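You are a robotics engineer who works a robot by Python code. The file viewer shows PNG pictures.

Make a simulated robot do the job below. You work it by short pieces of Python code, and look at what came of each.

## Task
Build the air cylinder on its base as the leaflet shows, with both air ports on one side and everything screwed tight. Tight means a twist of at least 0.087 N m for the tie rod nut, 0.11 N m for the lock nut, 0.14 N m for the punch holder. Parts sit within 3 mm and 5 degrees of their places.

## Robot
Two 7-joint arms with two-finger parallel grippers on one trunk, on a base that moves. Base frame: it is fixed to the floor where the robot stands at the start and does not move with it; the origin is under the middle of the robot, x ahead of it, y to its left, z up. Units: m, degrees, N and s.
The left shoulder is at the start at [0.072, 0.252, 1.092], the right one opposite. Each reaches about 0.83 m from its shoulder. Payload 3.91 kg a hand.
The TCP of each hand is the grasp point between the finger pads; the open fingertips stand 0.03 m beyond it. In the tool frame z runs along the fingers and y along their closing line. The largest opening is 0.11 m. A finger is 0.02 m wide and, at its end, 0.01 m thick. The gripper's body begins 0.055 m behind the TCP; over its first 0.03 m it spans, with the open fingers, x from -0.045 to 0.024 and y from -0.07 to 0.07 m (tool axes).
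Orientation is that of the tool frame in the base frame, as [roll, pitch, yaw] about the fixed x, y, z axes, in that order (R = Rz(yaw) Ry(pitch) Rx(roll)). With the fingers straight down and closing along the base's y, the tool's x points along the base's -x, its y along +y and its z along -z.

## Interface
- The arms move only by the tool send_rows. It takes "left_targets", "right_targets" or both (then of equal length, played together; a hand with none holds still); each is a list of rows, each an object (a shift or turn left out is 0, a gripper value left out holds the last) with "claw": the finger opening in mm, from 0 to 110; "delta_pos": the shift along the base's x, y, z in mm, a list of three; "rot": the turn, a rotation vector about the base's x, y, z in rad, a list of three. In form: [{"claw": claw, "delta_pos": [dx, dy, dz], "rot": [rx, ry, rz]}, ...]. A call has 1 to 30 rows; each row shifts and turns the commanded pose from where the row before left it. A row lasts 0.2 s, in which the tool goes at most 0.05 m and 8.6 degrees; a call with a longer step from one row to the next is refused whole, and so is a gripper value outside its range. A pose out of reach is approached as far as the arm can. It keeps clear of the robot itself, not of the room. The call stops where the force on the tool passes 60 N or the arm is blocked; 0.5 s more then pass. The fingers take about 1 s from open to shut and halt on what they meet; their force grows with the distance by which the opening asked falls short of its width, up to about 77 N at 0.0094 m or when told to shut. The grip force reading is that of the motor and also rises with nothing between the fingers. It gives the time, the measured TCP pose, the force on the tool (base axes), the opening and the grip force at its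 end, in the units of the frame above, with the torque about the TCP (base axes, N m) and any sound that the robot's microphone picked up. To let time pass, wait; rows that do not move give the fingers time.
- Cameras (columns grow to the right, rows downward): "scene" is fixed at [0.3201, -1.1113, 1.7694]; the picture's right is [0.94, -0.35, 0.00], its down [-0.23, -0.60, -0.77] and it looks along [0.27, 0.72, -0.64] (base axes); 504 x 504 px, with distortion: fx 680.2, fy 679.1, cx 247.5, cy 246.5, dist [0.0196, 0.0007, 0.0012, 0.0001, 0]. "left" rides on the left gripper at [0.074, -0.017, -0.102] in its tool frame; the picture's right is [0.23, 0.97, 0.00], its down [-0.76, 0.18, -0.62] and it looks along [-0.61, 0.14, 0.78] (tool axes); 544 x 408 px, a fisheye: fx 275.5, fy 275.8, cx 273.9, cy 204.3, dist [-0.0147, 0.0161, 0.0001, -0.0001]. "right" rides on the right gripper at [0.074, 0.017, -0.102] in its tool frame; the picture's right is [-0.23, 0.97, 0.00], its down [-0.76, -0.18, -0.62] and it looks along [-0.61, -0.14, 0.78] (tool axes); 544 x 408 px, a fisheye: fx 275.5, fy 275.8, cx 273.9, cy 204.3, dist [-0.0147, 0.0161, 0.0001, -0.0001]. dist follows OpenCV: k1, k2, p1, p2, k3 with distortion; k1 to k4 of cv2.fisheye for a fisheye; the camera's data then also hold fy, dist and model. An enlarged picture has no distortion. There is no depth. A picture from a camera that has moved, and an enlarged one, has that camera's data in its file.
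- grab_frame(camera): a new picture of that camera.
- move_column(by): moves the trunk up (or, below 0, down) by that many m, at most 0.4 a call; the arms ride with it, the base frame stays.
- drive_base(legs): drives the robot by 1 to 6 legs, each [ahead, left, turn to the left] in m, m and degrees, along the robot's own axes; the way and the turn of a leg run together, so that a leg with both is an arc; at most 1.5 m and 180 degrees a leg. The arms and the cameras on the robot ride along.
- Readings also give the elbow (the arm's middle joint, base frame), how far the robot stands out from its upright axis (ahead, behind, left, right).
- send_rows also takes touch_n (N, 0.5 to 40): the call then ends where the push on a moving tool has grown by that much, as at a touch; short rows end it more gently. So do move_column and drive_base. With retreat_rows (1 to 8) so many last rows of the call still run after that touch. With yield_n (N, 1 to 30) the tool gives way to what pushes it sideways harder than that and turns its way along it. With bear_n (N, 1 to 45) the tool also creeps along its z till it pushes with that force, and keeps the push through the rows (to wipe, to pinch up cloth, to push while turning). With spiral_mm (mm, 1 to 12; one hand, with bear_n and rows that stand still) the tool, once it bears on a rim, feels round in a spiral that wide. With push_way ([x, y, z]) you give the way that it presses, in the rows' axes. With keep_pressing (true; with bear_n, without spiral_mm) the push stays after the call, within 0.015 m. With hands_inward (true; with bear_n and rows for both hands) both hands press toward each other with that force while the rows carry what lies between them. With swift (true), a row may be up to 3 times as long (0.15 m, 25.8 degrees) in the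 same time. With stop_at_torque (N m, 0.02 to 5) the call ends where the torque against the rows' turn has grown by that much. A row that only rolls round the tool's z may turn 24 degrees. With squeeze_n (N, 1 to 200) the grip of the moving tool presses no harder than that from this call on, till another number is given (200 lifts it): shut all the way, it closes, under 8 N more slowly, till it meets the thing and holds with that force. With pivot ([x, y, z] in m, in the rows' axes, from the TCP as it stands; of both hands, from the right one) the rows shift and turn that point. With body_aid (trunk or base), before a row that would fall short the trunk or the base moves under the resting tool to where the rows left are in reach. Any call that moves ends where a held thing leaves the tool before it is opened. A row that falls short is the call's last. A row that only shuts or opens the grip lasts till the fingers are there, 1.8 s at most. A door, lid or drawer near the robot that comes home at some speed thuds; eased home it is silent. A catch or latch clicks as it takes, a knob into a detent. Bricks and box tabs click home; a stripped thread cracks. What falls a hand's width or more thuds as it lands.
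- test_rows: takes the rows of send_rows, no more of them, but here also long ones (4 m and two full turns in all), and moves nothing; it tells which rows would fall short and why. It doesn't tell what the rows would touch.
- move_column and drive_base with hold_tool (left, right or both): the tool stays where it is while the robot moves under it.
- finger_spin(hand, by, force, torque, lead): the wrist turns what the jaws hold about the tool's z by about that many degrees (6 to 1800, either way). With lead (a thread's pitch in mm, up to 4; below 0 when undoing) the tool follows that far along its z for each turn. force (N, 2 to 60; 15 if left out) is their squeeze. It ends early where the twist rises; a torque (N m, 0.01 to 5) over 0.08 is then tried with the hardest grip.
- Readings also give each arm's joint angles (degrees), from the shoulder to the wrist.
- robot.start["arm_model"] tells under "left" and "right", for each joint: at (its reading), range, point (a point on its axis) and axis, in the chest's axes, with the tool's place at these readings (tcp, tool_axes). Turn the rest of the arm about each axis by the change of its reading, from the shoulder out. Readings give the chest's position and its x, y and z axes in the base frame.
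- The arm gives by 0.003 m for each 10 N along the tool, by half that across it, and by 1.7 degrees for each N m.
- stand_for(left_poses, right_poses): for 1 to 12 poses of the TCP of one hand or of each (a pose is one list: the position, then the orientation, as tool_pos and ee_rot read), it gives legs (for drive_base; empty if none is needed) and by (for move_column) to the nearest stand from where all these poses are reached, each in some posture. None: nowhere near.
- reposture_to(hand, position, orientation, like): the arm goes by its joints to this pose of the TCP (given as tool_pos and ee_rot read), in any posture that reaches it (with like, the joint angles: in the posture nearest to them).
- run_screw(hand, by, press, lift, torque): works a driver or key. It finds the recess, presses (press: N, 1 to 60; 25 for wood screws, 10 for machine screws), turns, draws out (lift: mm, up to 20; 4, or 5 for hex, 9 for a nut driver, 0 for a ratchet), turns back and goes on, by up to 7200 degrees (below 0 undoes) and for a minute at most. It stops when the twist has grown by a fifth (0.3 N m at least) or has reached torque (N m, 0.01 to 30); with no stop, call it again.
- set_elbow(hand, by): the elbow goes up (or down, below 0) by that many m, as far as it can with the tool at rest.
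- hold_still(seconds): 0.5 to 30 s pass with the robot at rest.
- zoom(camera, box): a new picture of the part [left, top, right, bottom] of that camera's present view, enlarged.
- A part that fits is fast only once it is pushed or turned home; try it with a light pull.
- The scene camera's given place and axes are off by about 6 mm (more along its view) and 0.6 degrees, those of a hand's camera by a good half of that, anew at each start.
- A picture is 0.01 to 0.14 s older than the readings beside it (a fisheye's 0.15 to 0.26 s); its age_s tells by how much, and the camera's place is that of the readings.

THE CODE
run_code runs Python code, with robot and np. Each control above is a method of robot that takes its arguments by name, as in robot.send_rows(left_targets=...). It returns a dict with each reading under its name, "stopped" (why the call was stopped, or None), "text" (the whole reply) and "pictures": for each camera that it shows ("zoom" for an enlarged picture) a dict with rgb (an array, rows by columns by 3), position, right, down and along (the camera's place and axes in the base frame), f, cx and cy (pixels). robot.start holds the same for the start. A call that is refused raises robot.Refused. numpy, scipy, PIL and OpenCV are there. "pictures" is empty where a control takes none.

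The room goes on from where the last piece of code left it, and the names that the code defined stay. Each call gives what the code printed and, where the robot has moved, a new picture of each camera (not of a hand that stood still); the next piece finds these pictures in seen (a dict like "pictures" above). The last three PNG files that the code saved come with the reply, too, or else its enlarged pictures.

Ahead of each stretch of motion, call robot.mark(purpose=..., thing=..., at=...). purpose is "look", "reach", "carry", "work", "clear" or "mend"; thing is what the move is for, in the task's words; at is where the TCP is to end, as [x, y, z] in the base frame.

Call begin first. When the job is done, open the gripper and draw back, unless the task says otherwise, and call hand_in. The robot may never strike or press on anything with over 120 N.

Request:
begin()

```text
The code runs in /workdir/runs/start0.
time: 0.0
left_tool_pos: [0.4309, 0.042, 1.198]
left_ee_rot: [180.0, 0.1, -179.9]
left_contact_force: [-0.6, -1.2, 0.0]
left_ft_torque: [0.01, 0.0, 0.01]
left_opening: 0.1099
left_grip_force: 0.1
left_joint angles: [146.6, 14.3, -71.1, 85.5, -64.0, 115.2, -98.4]
left_elbow: [0.3616, 0.3067, 1.2477]
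right_tool_pos: [0.3465, -0.3173, 1.1129]
right_ee_rot: [-180.0, 0.0, 179.9]
right_contact_force: [0.2, -0.8, -0.2]
right_ft_torque: [-0.01, 0.02, 0.01]
right_opening: 0.11
right_grip_force: 0.1
right_joint angles: [23.4, 121.8, 34.8, 124.4, -49.6, 91.1, -133.3]
right_elbow: [0.1201, -0.5286, 1.2779]
trunk travel left (down, up): [-0.356, 0.158]
robot x, y, heading: [0.0019, -0.0009, 0.1]
stands out: [0.478, 0.305, 0.379, 0.606]
chest position: [0.0538, -0.0015, 1.1024]
chest axes: [[0.863, 0.0, -0.5052], [0.0, 1.0, 0.0], [0.5052, 0.0, 0.863]]
at 0 s; pictures: scene, right, left
```

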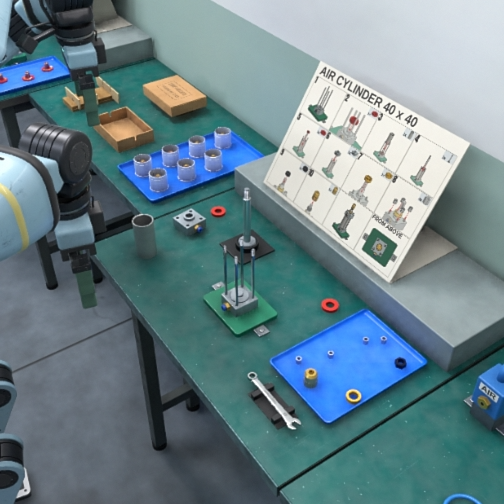

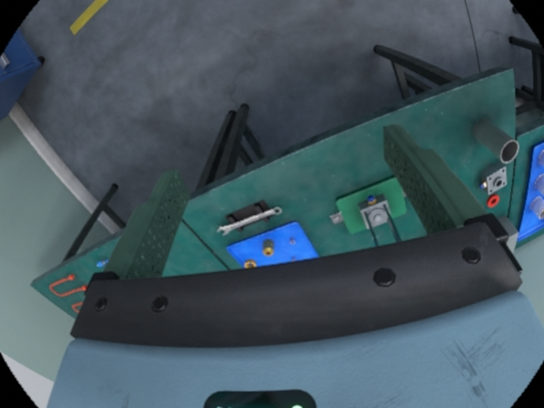

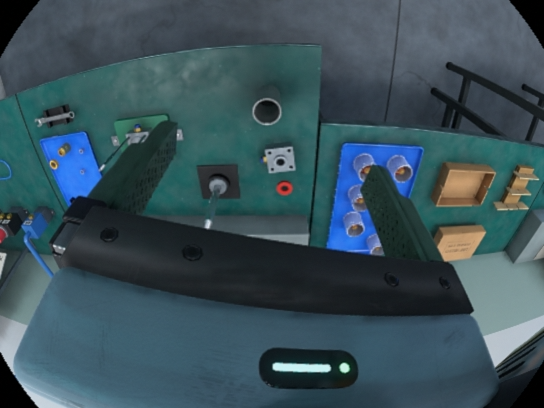

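```python
from PIL import Image
import cv2
def save(p,name,scale=1):
    im=Image.fromarray(p['rgb'])
    if scale!=1: im=im.resize((int(im.width*scale),int(im.height*scale)),Image.LANCZOS)
    im.save(name)
r=robot.zoom(camera='scene',box=[260,55,480,285]); p=r['pictures']['zoom']; print(p['rgb'].shape, {k:v for k,v in p.items() if k!='rgb'}); save(p,'a.png',2)
print(r['text'])
print({k:v for k,v in robot.start.items() if k not in('pictures','text')})
```

```text
(504, 504, 3) {'position': array([ 0.3201, -1.1113,  1.7694]), 'right': array([ 0.9361, -0.3517,  0.    ]), 'down': array([-0.2254, -0.6001, -0.7675]), 'along': array([ 0.2699,  0.7185, -0.641 ]), 'f': 1488.9, 'cx': -15.7, 'cy': 419.5, 'age_s': 0.022}
2.19 times; it has an f, cx and cy of its own
{'stopped': None, 'time': 0.0, 'left_tool_pos': [0.4309, 0.042, 1.198], 'left_ee_rot': [180.0, 0.1, -179.9], 'left_contact_force': [-0.6, -1.2, 0.0], 'left_ft_torque': [0.01, 0.0, 0.01], 'left_opening': 0.1099, 'left_grip_force': 0.1, 'left_joint angles': [146.6, 14.3, -71.1, 85.5, -64.0, 115.2, -98.4], 'left_elbow': [0.3616, 0.3067, 1.2477], 'right_tool_pos': [0.3465, -0.3173, 1.1129], 'right_ee_rot': [-180.0, 0.0, 179.9], 'right_contact_force': [0.2, -0.8, -0.2], 'right_ft_torque': [-0.01, 0.02, 0.01], 'right_opening': 0.11, 'right_grip_force': 0.1, 'right_joint angles': [23.4, 121.8, 34.8, 124.4, -49.6, 91.1, -133.3], 'right_elbow': [0.1201, -0.5286, 1.2779], 'trunk travel left (down, up)': [-0.356, 0.158], 'robot x, y, heading': [0.0019, -0.0009, 0.1], 'stands out': [0.478, 0.305, 0.379, 0.606], 'chest position': [0.0538, -0.0015, 1.1024], 'chest axes': [[0.863, 0.0, -0.5052], [0.0, 1.0, 0.0], [0.5052, 0.0, 0.863]], 'arm_model': {'left': {'at': [146.61, 14.28, -71.1, 85.55, -64.0, 115.16, -98.4], 'range': [[-66.0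, 170.0], [-23.0, 147.0], [-147.0, 147.0], [2.0, 144.0], [-164.0, 164.0], [-115.0, 115.0], [-172.0, 172.0]], 'point': [[0.02, 0.182, 0.0], [0.02, 0.252, 0.0], [0.0732, 0.2766, 0.0808], [0.1932, 0.3066, 0.2805], [0.1997, 0.2281, 0.3466], [0.1787, 0.0412, 0.4374], [0.2065, 0.0411, 0.3899]], 'axis': [[0.0, -1.0, 0.0], [-0.835, 0.0, 0.5503], [-0.5333, -0.2466, -0.8092], [0.8339, -0.314, -0.4539], [0.1003, 0.8949, -0.4348], [0.8534, 0.1473, 0.5001], [-0.5057, 0.0007, 0.8627]], 'slides': [False, False, False, False, False, False, False], 'tcp': [0.2748, 0.041, 0.2735], 'tool_axes': [[-0.8627, -0.0012, -0.5057], [-0.0007, 1.0, -0.0012], [0.5057, -0.0007, -0.8627]]}, 'right': {'at': [23.43, 121.82, 34.77, 124.37, -49.63, 91.13, -133.28], 'range': [[-66.0, 170.0], [-23.0, 147.0], [-147.0, 147.0], [2.0, 144.0], [-164.0, 164.0], [-115.0, 115.0], [-172.0, 172.0]], 'point': [[0.02, -0.182, 0.0], [0.02, -0.252, 0.0], [-0.0009, -0.3368, 0.0483], [-0.0329, -0.5258, 0.1841], [0.0285, -0.4702, 0.2449], [0.15, -0.3181, 0.3209], [0.1778, -0.3181, 0.2734]], 'axis': [[0.0, -1.0, 0.0], [-0.9175, 0.0, -0.3977], [-0.2097, -0.8497, 0.4837], [-0.8008, 0.4331, 0.4137], [0.5814, 0.7279, 0.3636], [-0.6282, 0.6856, -0.3679], [0.5055, 0.0001, -0.8628]], 'slides': [False, False, False, False, False, False, False], 'tcp': [0.246, -0.3181, 0.1569], 'tool_axes': [[-0.8628, -0.0001, -0.5055], [-0.0001, 1.0, 0.0001], [0.5055, 0.0001, -0.8628]]}}}
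at 0 s; pictures: a.png
```

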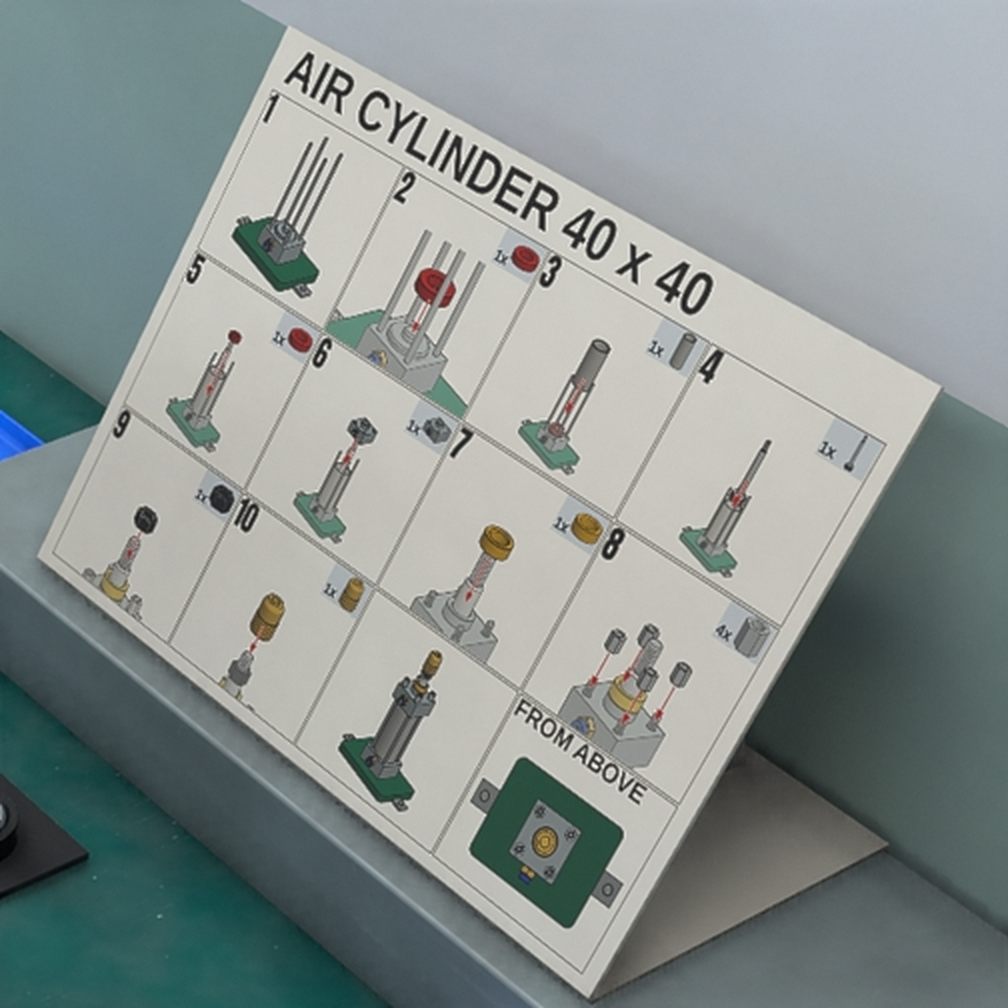

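```python
def Z(cam,box,name=None,scale=2):
    r=robot.zoom(camera=cam,box=box); p=r['pictures']['zoom']
    if name: save(p,name,scale)
    return p
Z('scene',[300,70,390,160],'a.png'); Z('scene',[365,110,465,210],'b.png'); Z('scene',[270,110,370,210],'c.png')
```

```text
at 0 s; pictures: a.png, b.png, c.png
```

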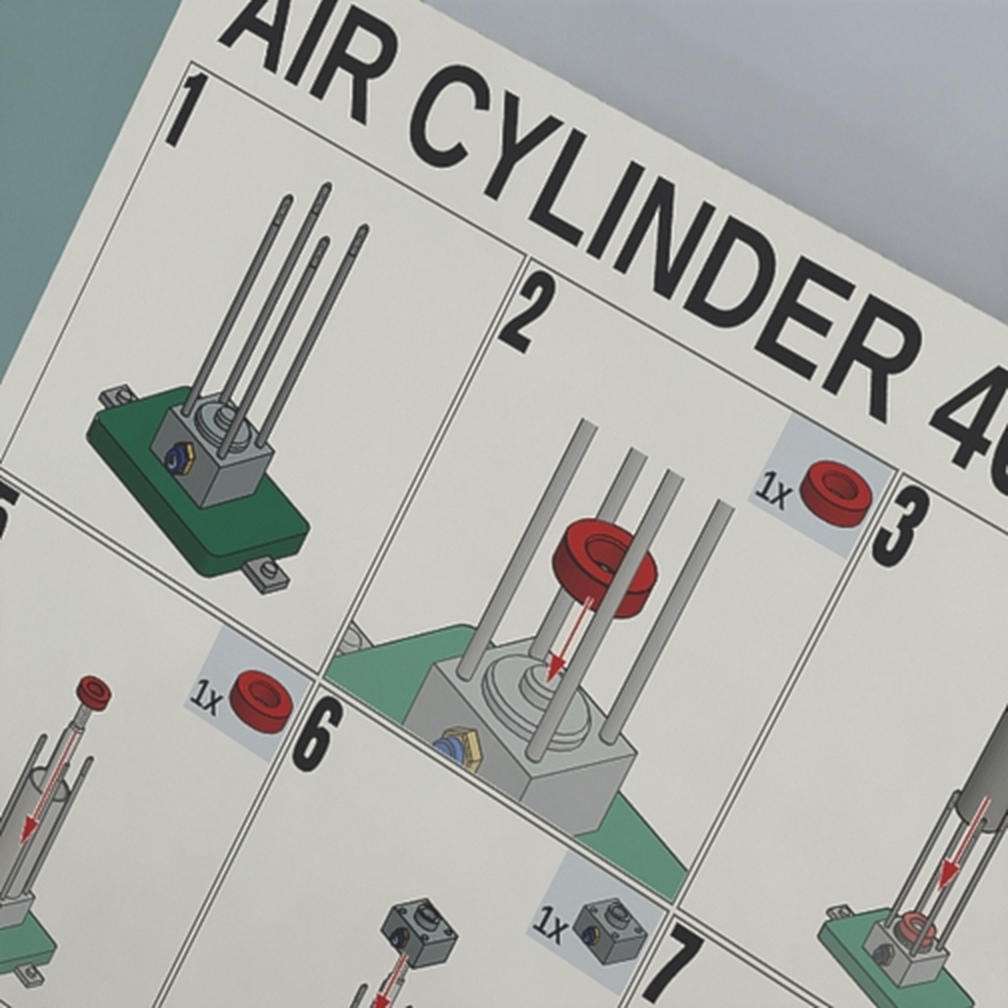

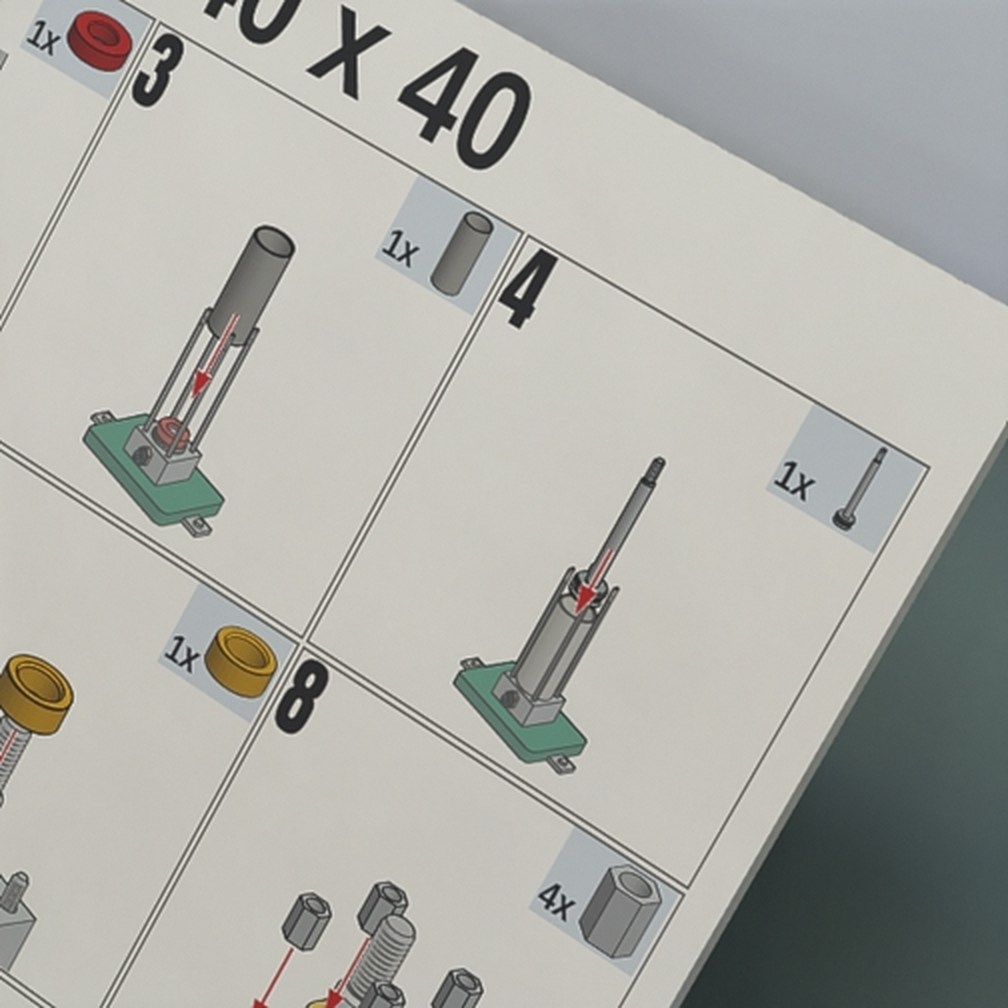

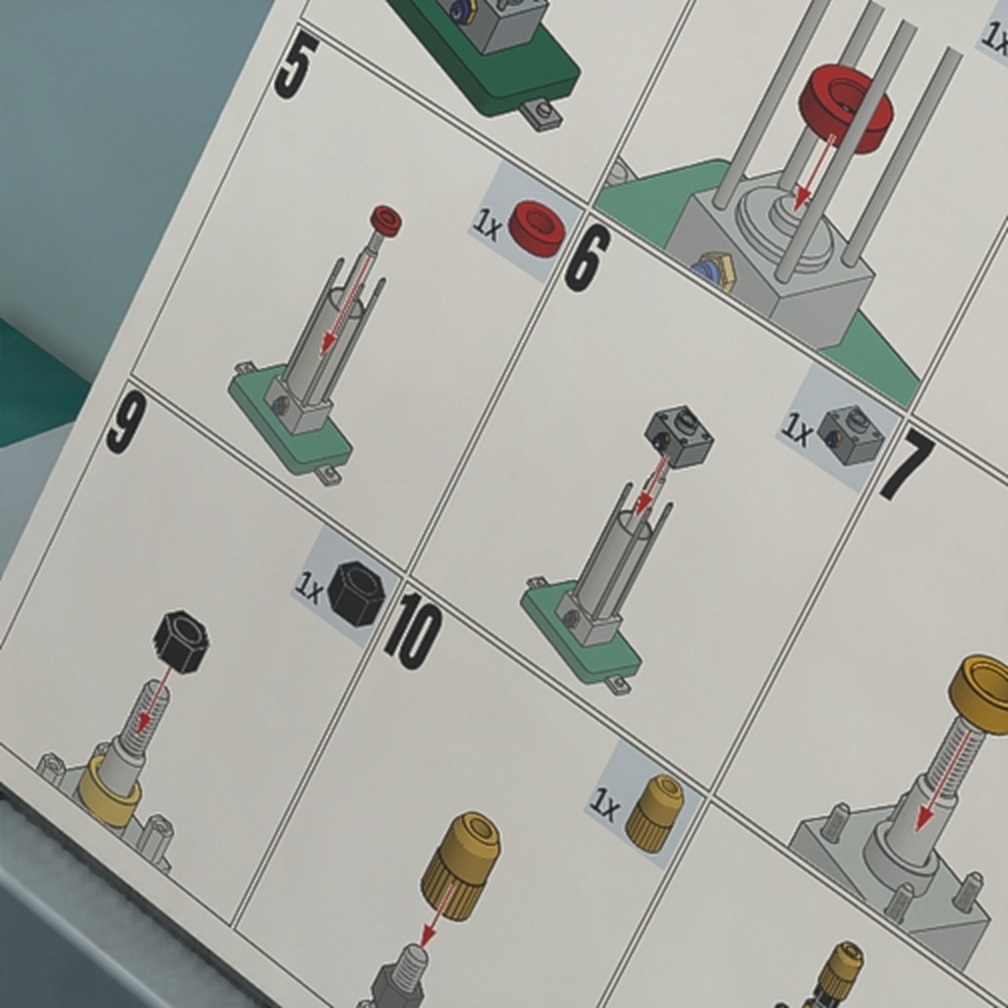

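```python
Z('scene',[340,150,430,240],'a.png'); Z('scene',[320,185,410,275],'b.png'); Z('scene',[265,155,345,235],'c.png')
```

```text
at 0 s; pictures: a.png, b.png, c.png
```

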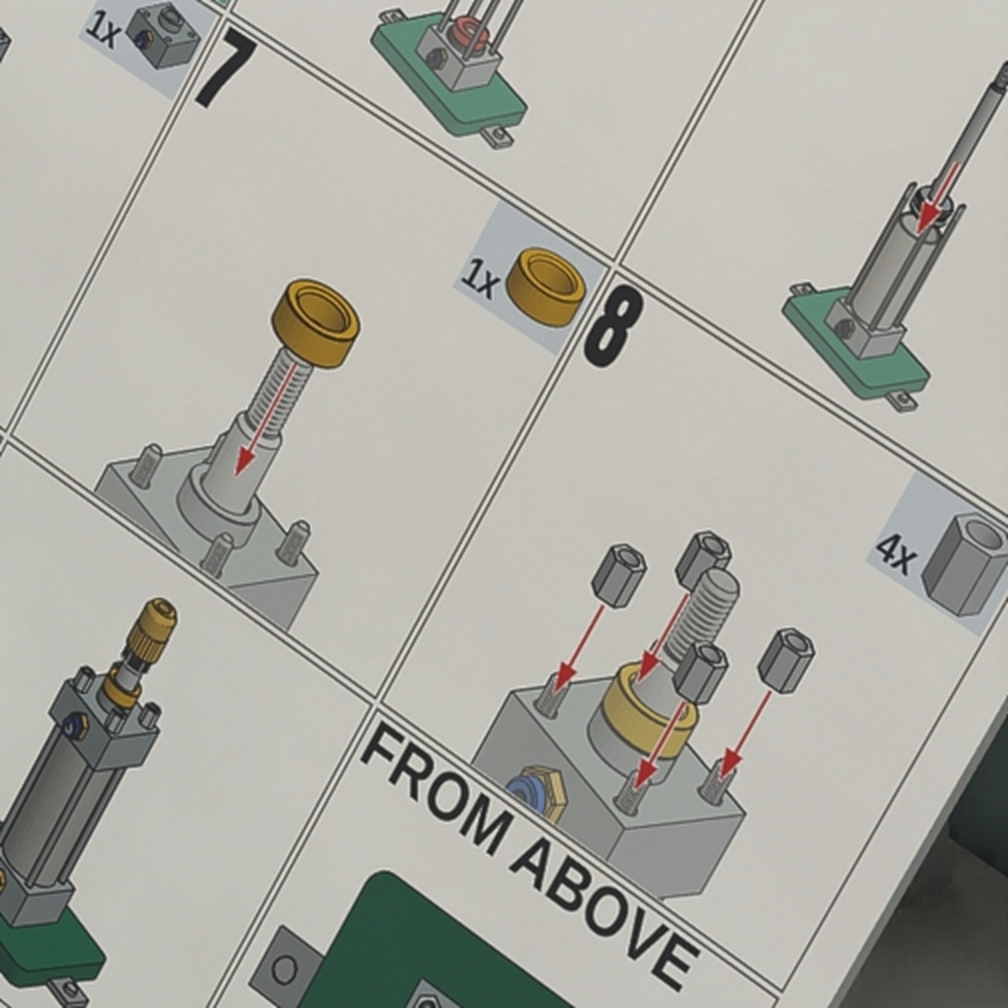

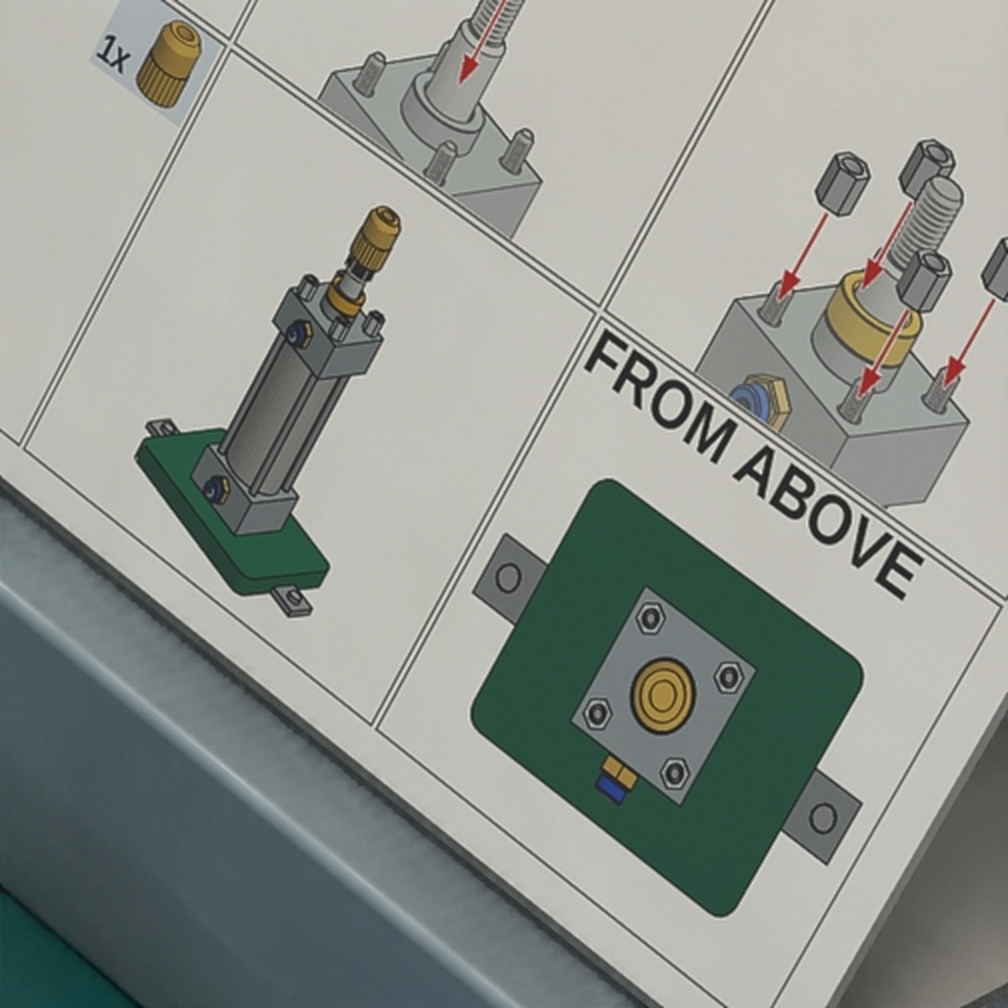

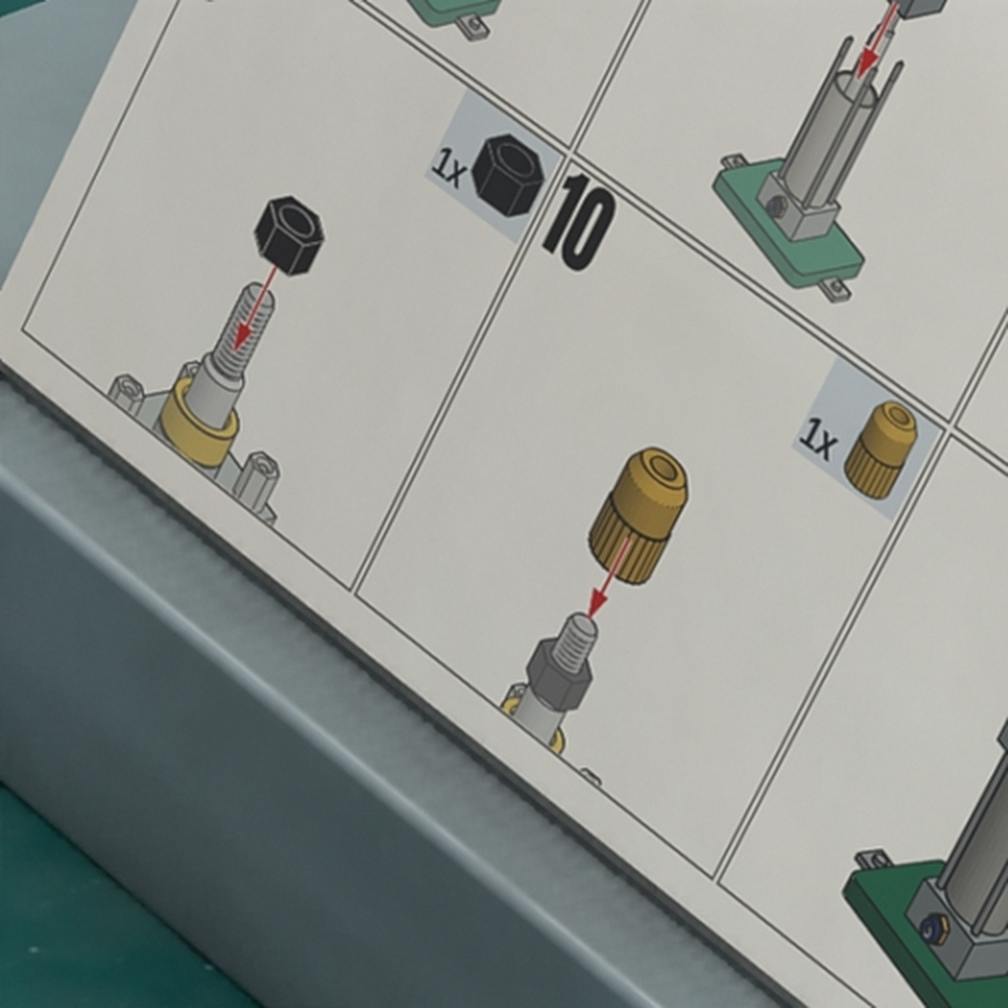

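```python
Z('scene',[190,240,290,340],'a.png'); Z('scene',[125,170,285,270],'b.png'); Z('scene',[265,290,435,440],'c.png')
```

```text
at 0 s; pictures: a.png, b.png, c.png
```

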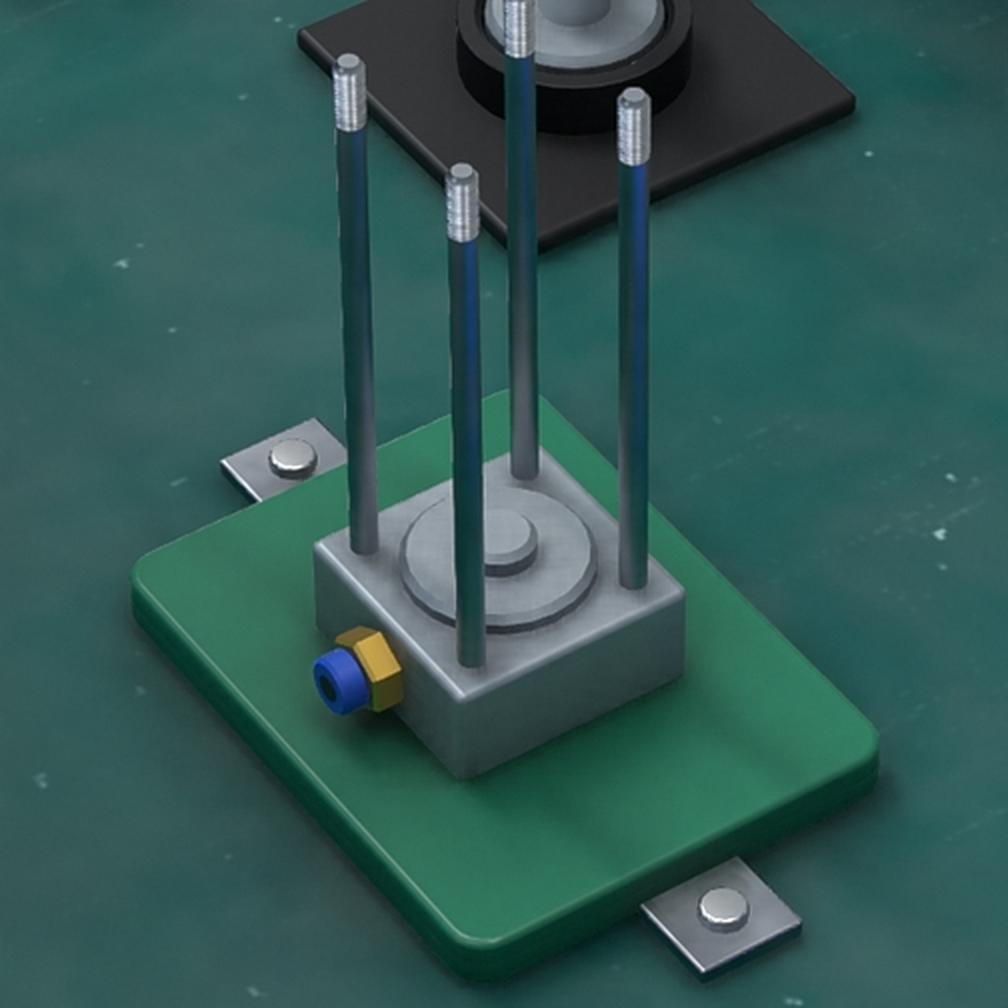

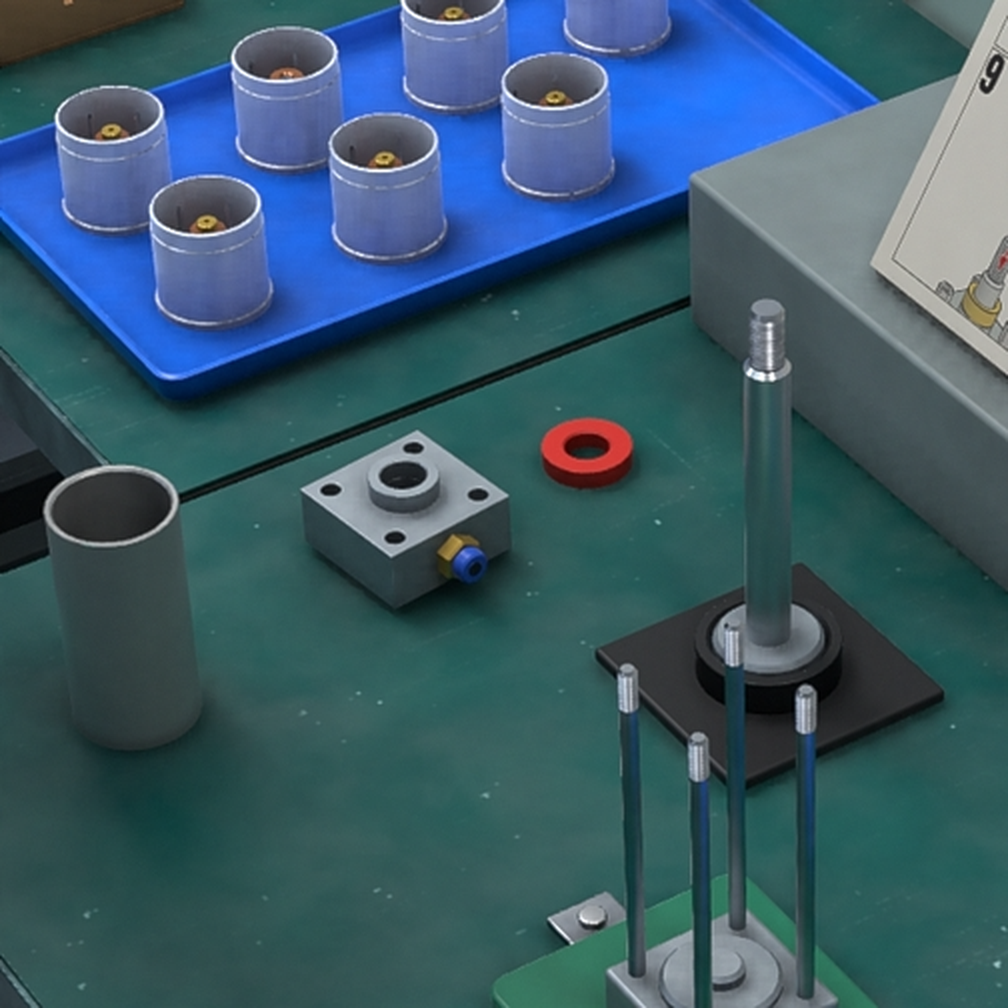

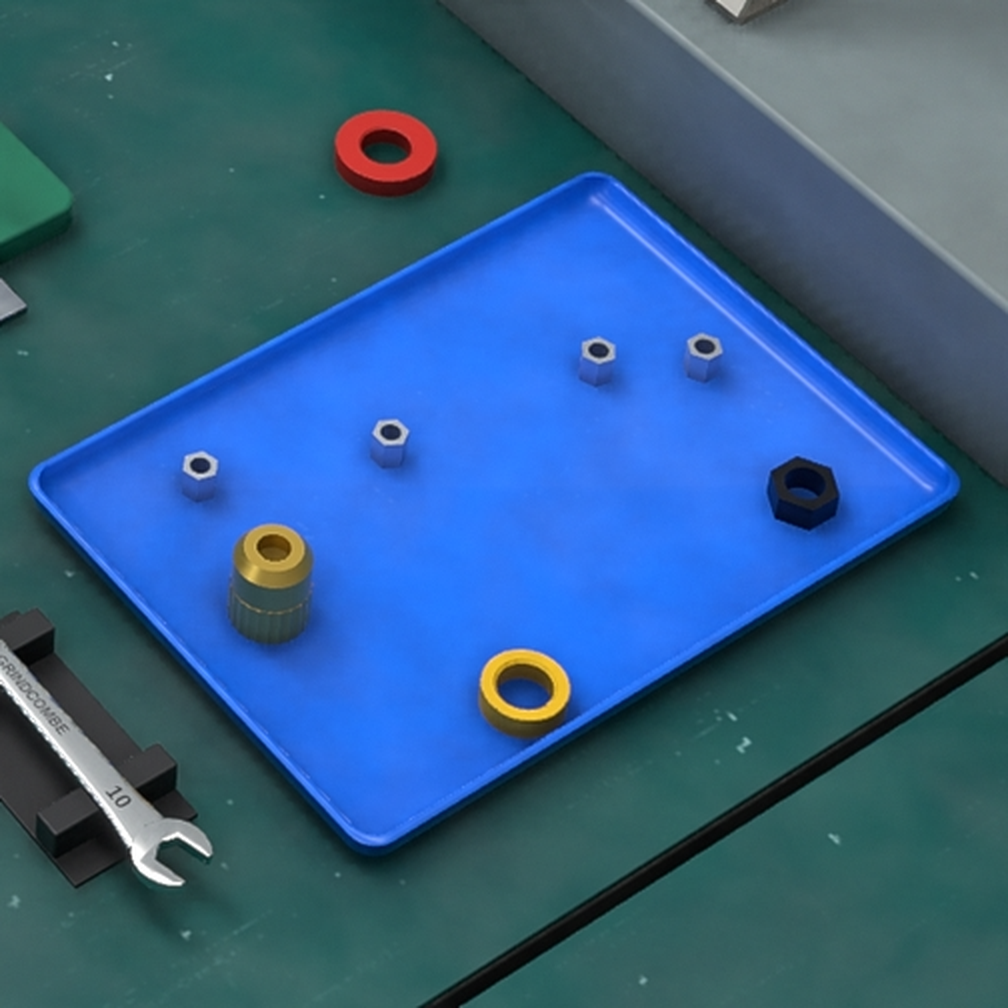

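```python
P={}
P['L0a']=Z('left',[185,85,315,215],'a.png'); P['L0b']=Z('left',[25,90,185,250],'b.png'); P['R0a']=Z('right',[320,160,420,260],'c.png')
for k in P: print(k,P[k]['rgb'].shape,{a:b for a,b in P[k].items() if a!='rgb'})
for k,p in robot.start['pictures'].items(): print(k,{a:b for a,b in p.items() if a!='rgb'})
```

```text
L0a (544, 544, 3) {'position': array([0.3562, 0.0218, 1.3006]), 'right': array([-2.290e-01,  9.735e-01, -7.000e-04]), 'down': array([0.7614, 0.1796, 0.6229]), 'along': array([ 0.6065,  0.1421, -0.7823]), 'f': 1042.1, 'cx': 375.2, 'cy': 501.6, 'age_s': 0.226}
L0b (544, 544, 3) {'position': array([0.3562, 0.0218, 1.3006]), 'right': array([-2.290e-01,  9.735e-01, -7.000e-04]), 'down': array([0.7614, 0.1796, 0.6229]), 'along': array([ 0.6065,  0.1421, -0.7823]), 'f': 514.8, 'cx': 717.1, 'cy': 375.4, 'age_s': 0.226}
R0a (544, 544, 3) {'position': array([ 0.2728, -0.3013,  1.2124]), 'right': array([0.2284, 0.9736, 0.0014]), 'down': array([ 0.7611, -0.1794,  0.6233]), 'along': array([ 0.607 , -0.1413, -0.782 ]), 'f': 1268.4, 'cx': -214.3, 'cy': 241.7, 'age_s': 0.244}
scene {'position': array([ 0.3201, -1.1113,  1.7694]), 'right': array([ 0.9361, -0.3517,  0.    ]), 'down': array([-0.2254, -0.6001, -0.7675]), 'along': array([ 0.2699,  0.7185, -0.641 ]), 'f': 680.2, 'cx': 247.5, 'cy': 246.5, 'fy': 679.1, 'dist': array([0.0196, 0.0007, 0.0012, 0.0001, 0.    ]), 'model': 'radial', 'age_s': 0.022}
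right {'position': array([ 0.2728, -0.3013,  1.2124]), 'right': array([0.2284, 0.9736, 0.0014]), 'down': array([ 0.7611, -0.1794,  0.6233]), 'along': array([ 0.607 , -0.1413, -0.782 ]), 'f': 275.5, 'cx': 273.9, 'cy': 204.3, 'fy': 275.8, 'dist': array([-0.0147,  0.0161,  0.0001, -0.0001]), 'model': 'fisheye', 'age_s': 0.244}
left {'position': array([0.3562, 0.0218, 1.3006]), 'right': array([-2.290e-01,  9.735e-01, -7.000e-04]), 'down': array([0.7614, 0.1796, 0.6229]), 'along': array([ 0.6065,  0.1421, -0.7823]), 'f': 275.5, 'cx': 273.9, 'cy': 204.3, 'fy': 275.8, 'dist': array([-0.0147,  0.0161,  0.0001, -0.0001]), 'model': 'fisheye', 'age_s': 0.226}
at 0 s; pictures: a.png, b.png, c.png
```

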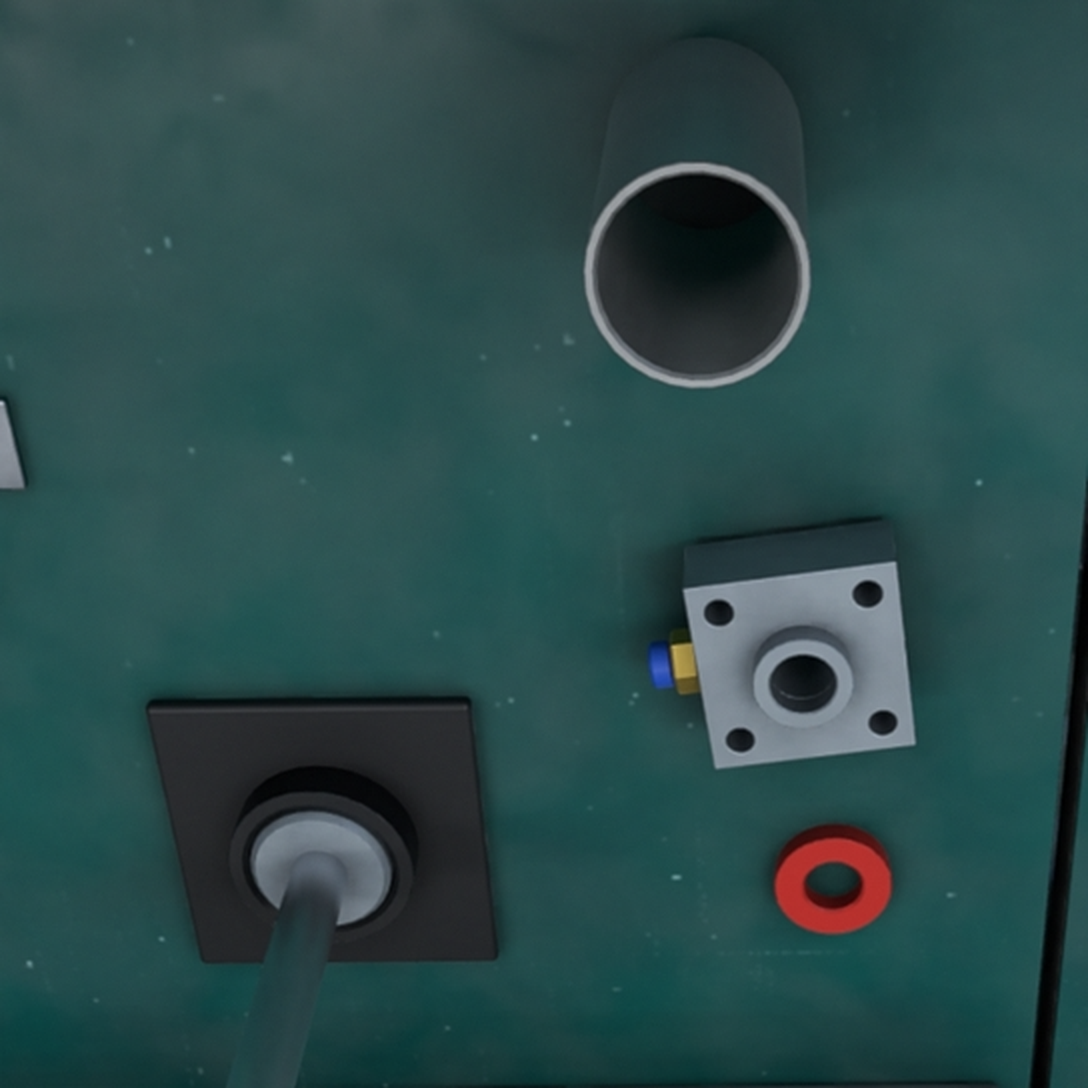

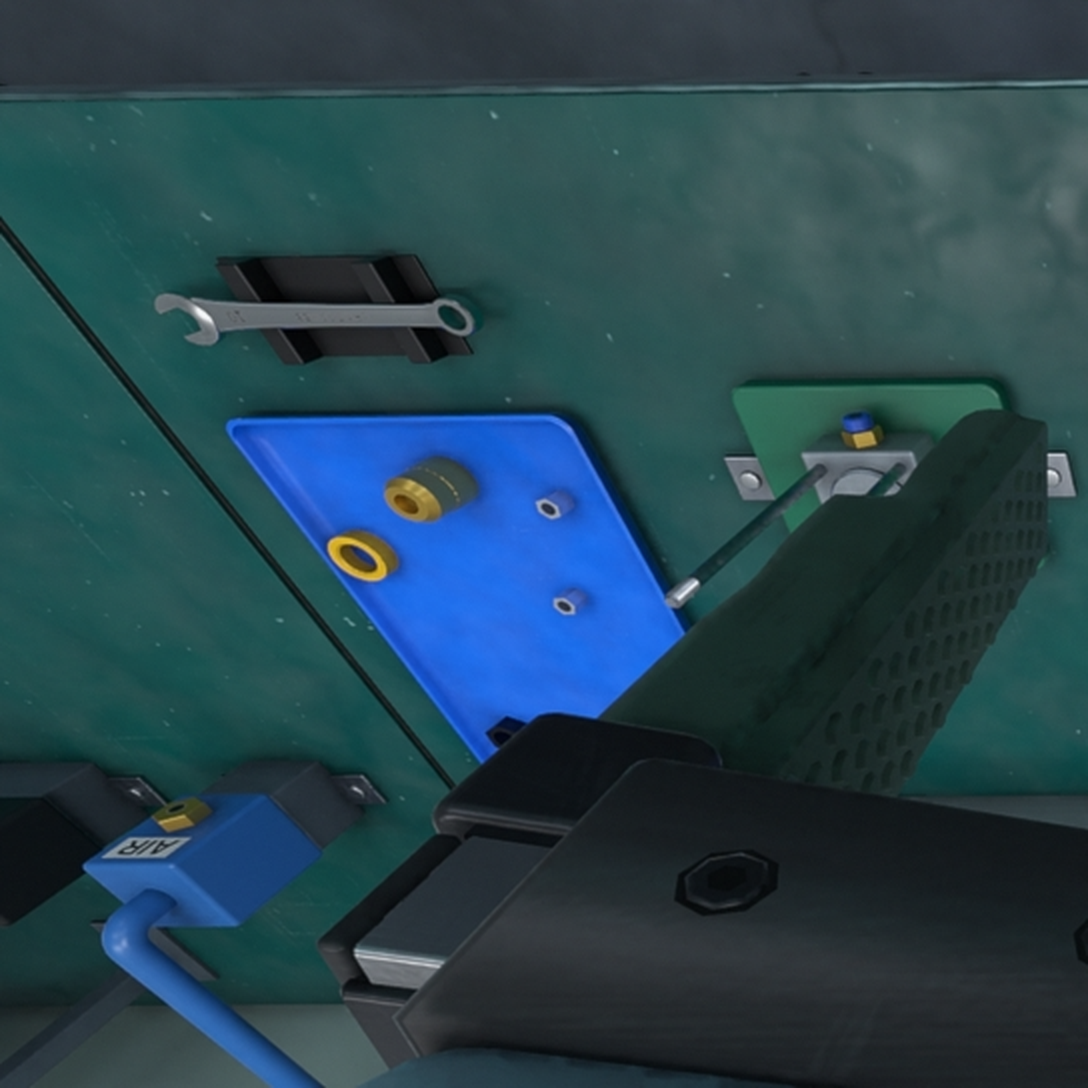

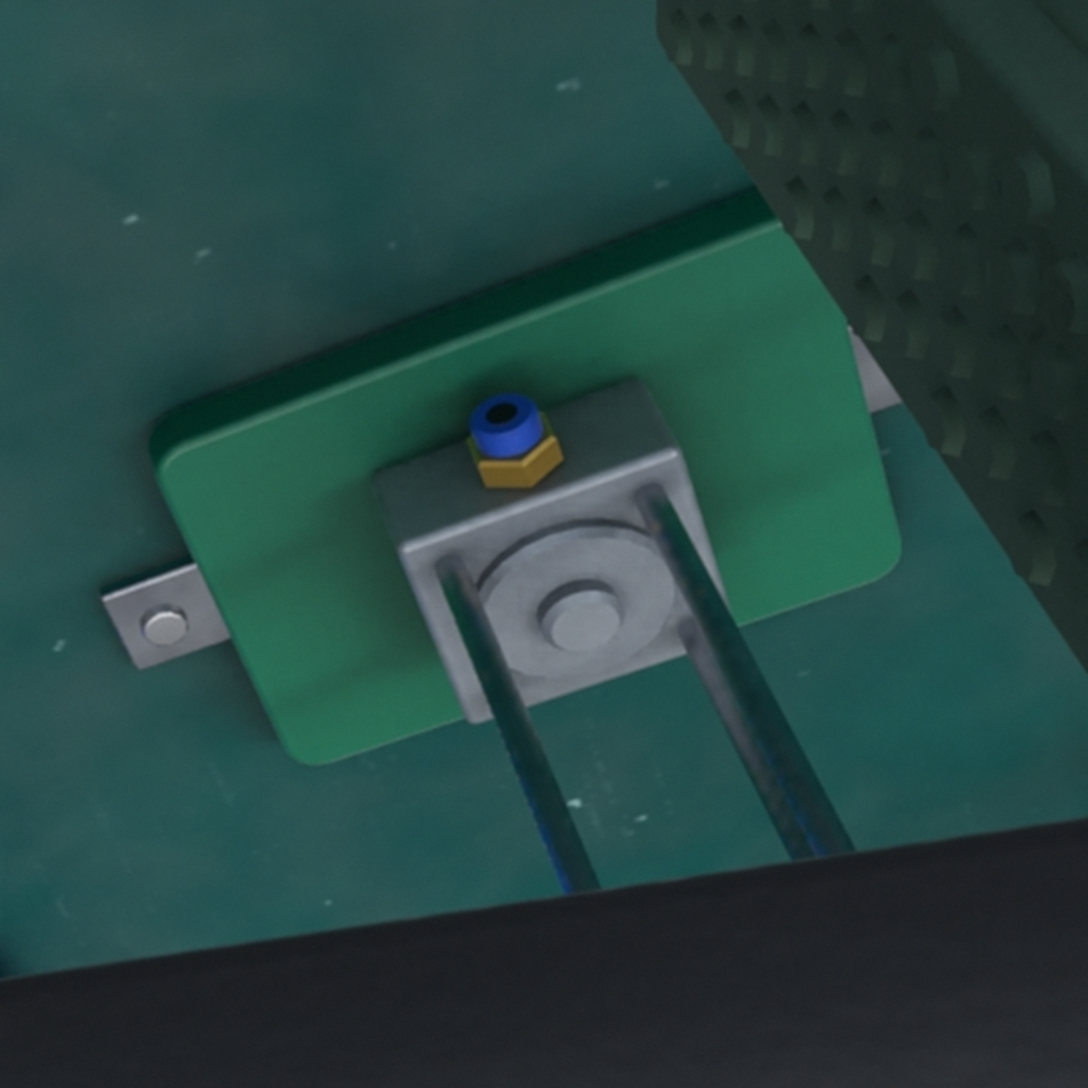

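```python
from scipy.spatial.transform import Rotation as Rot
from scipy.optimize import least_squares
np.set_printoptions(precision=4,suppress=True,linewidth=160)
P['S_base']=Z('scene',[190,240,290,340]); P['S_left']=Z('scene',[125,170,285,270]); P['S_tray']=Z('scene',[265,290,435,440])
def ray(p,uv,s=2):
    u=(uv[0]+.5)/s-.5; v=(uv[1]+.5)/s-.5
    d=p['right']*(u-p['cx'])/p['f']+p['down']*(v-p['cy'])/p['f']+p['along']
    return np.array(p['position']),d/np.linalg.norm(d)
def tri(*obs):
    A=np.zeros((3,3));b=np.zeros(3);rs=[]
    for k,uv in obs:
        o,d=ray(P[k],uv);M=np.eye(3)-np.outer(d,d);A+=M;b+=M@o;rs.append((o,M))
    x=np.linalg.solve(A,b)
    return x,[round(float(np.linalg.norm(M@(x-o)))*1000,1) for o,M in rs]
def onz(k,uv,z):
    o,d=ray(P[k],uv);return o+d*(z-o[2])/d[2]
def proj(p,X,s=2):
    d=np.array(X)-p['position'];zz=d@p['along']
    return np.stack([((d@p['right'])/zz*p['f']+p['cx']+.5)*s-.5,((d@p['down'])/zz*p['f']+p['cy']+.5)*s-.5],-1)
pts={
'tube':[('S_left',(112,505)),('L0a',(697,274))],
'capboss':[('S_left',(404,474)),('L0a',(803,683))],
'caph1':[('S_left',(330,489)),('L0a',(867,594))],
'caph2':[('S_left',(395,538)),('L0a',(719,612))],
'caph3':[('S_left',(478,494)),('L0a',(740,740))],
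'caph4':[('S_left',(413,447)),('L0a',(882,722))],
'ringL':[('S_left',(587,445)),('L0a',(833,885))],
'speck1':[('S_left',(657,522)),('L0a',(676,877))],
'speck2':[('S_left',(488,795)),('L0a',(287,458))],
'speck3':[('S_left',(357,694)),('L0a',(534,437))],
'stand1':[('S_left',(597,653)),('L0a',(469,701))],
'stand2':[('S_left',(943,692)),('L0a',(203,961))],
'boss':[('S_base',(497,535)),('R0a',(582,620))],
'bolt1':[('S_base',(723,905)),('R0a',(165,627)),('L0b',(749,480))],
'bolt2':[('S_base',(292,455)),('L0b',(1053,477))],
'c1':[('S_base',(464,698)),('R0a',(404,548)),('L0b',(803,453))],
'c2':[('S_base',(316,545)),('R0a',(678,451))],
'c3':[('S_base',(684,590)),('R0a',(472,722))],
'rodtop':[('S_base',(461,170)),('L0b',(673,602))],
'punch':[('S_tray',(273,546)),('L0b',(404,503))],
'yellow':[('S_tray',(525,685)),('L0b',(358,558))],
'n1':[('S_tray',(200,465)),('L0b',(549,508))],
'n2':[('S_tray',(390,432)),('L0b',(564,605))],
}
for k,v in pts.items(): print(k,*tri(*v))
```

```text
tube [0.5093 0.0454 0.8786] [6.8, 6.8]
capboss [0.6269 0.099  0.8215] [6.1, 6.1]
caph1 [0.6014 0.1097 0.8142] [5.9, 5.9]
caph2 [0.6153 0.0736 0.8141] [5.9, 5.9]
caph3 [0.6516 0.0878 0.814 ] [5.6, 5.6]
caph4 [0.6377 0.1241 0.8134] [5.8, 5.8]
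ringL [0.7074 0.1295 0.792 ] [5.6, 5.6]
speck1 [0.7194 0.0836 0.7855] [5.2, 5.2]
speck2 [ 0.6113 -0.0435  0.7888] [6.4, 6.4]
speck3 [0.5851 0.018  0.7955] [3.9, 3.9]
stand1 [0.6712 0.0136 0.7902] [6.0, 6.0]
stand2 [ 0.7786 -0.0526  0.7927] [5.1, 5.1]
boss [ 0.653  -0.1802  0.8248] [2.2, 2.2]
bolt1 [ 0.6594 -0.2671  0.7998] [6.8, 7.9, 8.6]
bolt2 [ 0.6235 -0.1202  0.7955] [6.3, 6.3]
c1 [ 0.6221 -0.2228  0.8285] [7.5, 8.3, 8.6]
c2 [ 0.6221 -0.1588  0.8134] [2.4, 2.4]
c3 [ 0.6852 -0.2005  0.8171] [2.3, 2.3]
rodtop [ 0.6279 -0.22    0.9529] [5.1, 5.1]
punch [ 0.6932 -0.423   0.8291] [5.8, 5.8]
yellow [ 0.7498 -0.4802  0.8066] [5.7, 5.7]
n1 [ 0.6938 -0.3706  0.8082] [5.9, 5.9]
n2 [ 0.7549 -0.3794  0.8082] [5.7, 5.7]
at 0 s; pictures: 015_zoom.png, 016_zoom.png, 017_zoom.png
```

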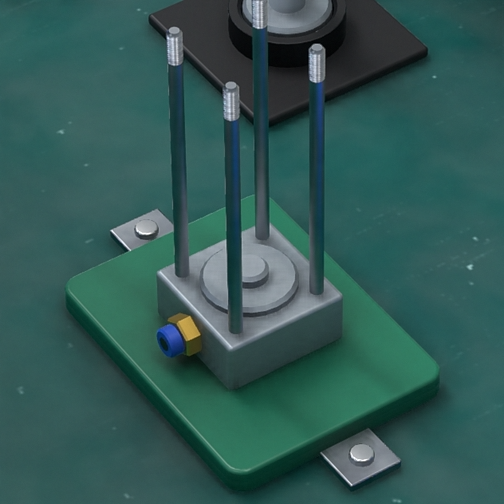

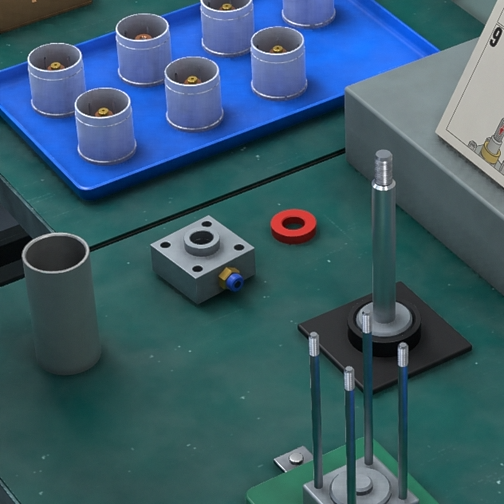

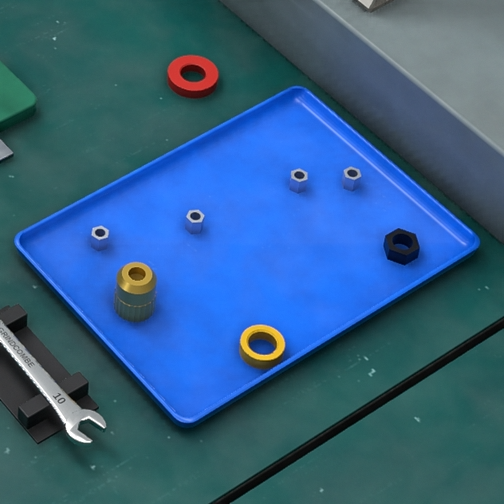

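```python
P['R0b']=Z('right',[205,175,325,295],'a.png'); P['R0c']=Z('right',[440,110,544,214],'b.png'); P['S_w']=Z('scene',[200,330,340,470],'c.png')
```

```text
at 0 s; pictures: a.png, b.png, c.png
```

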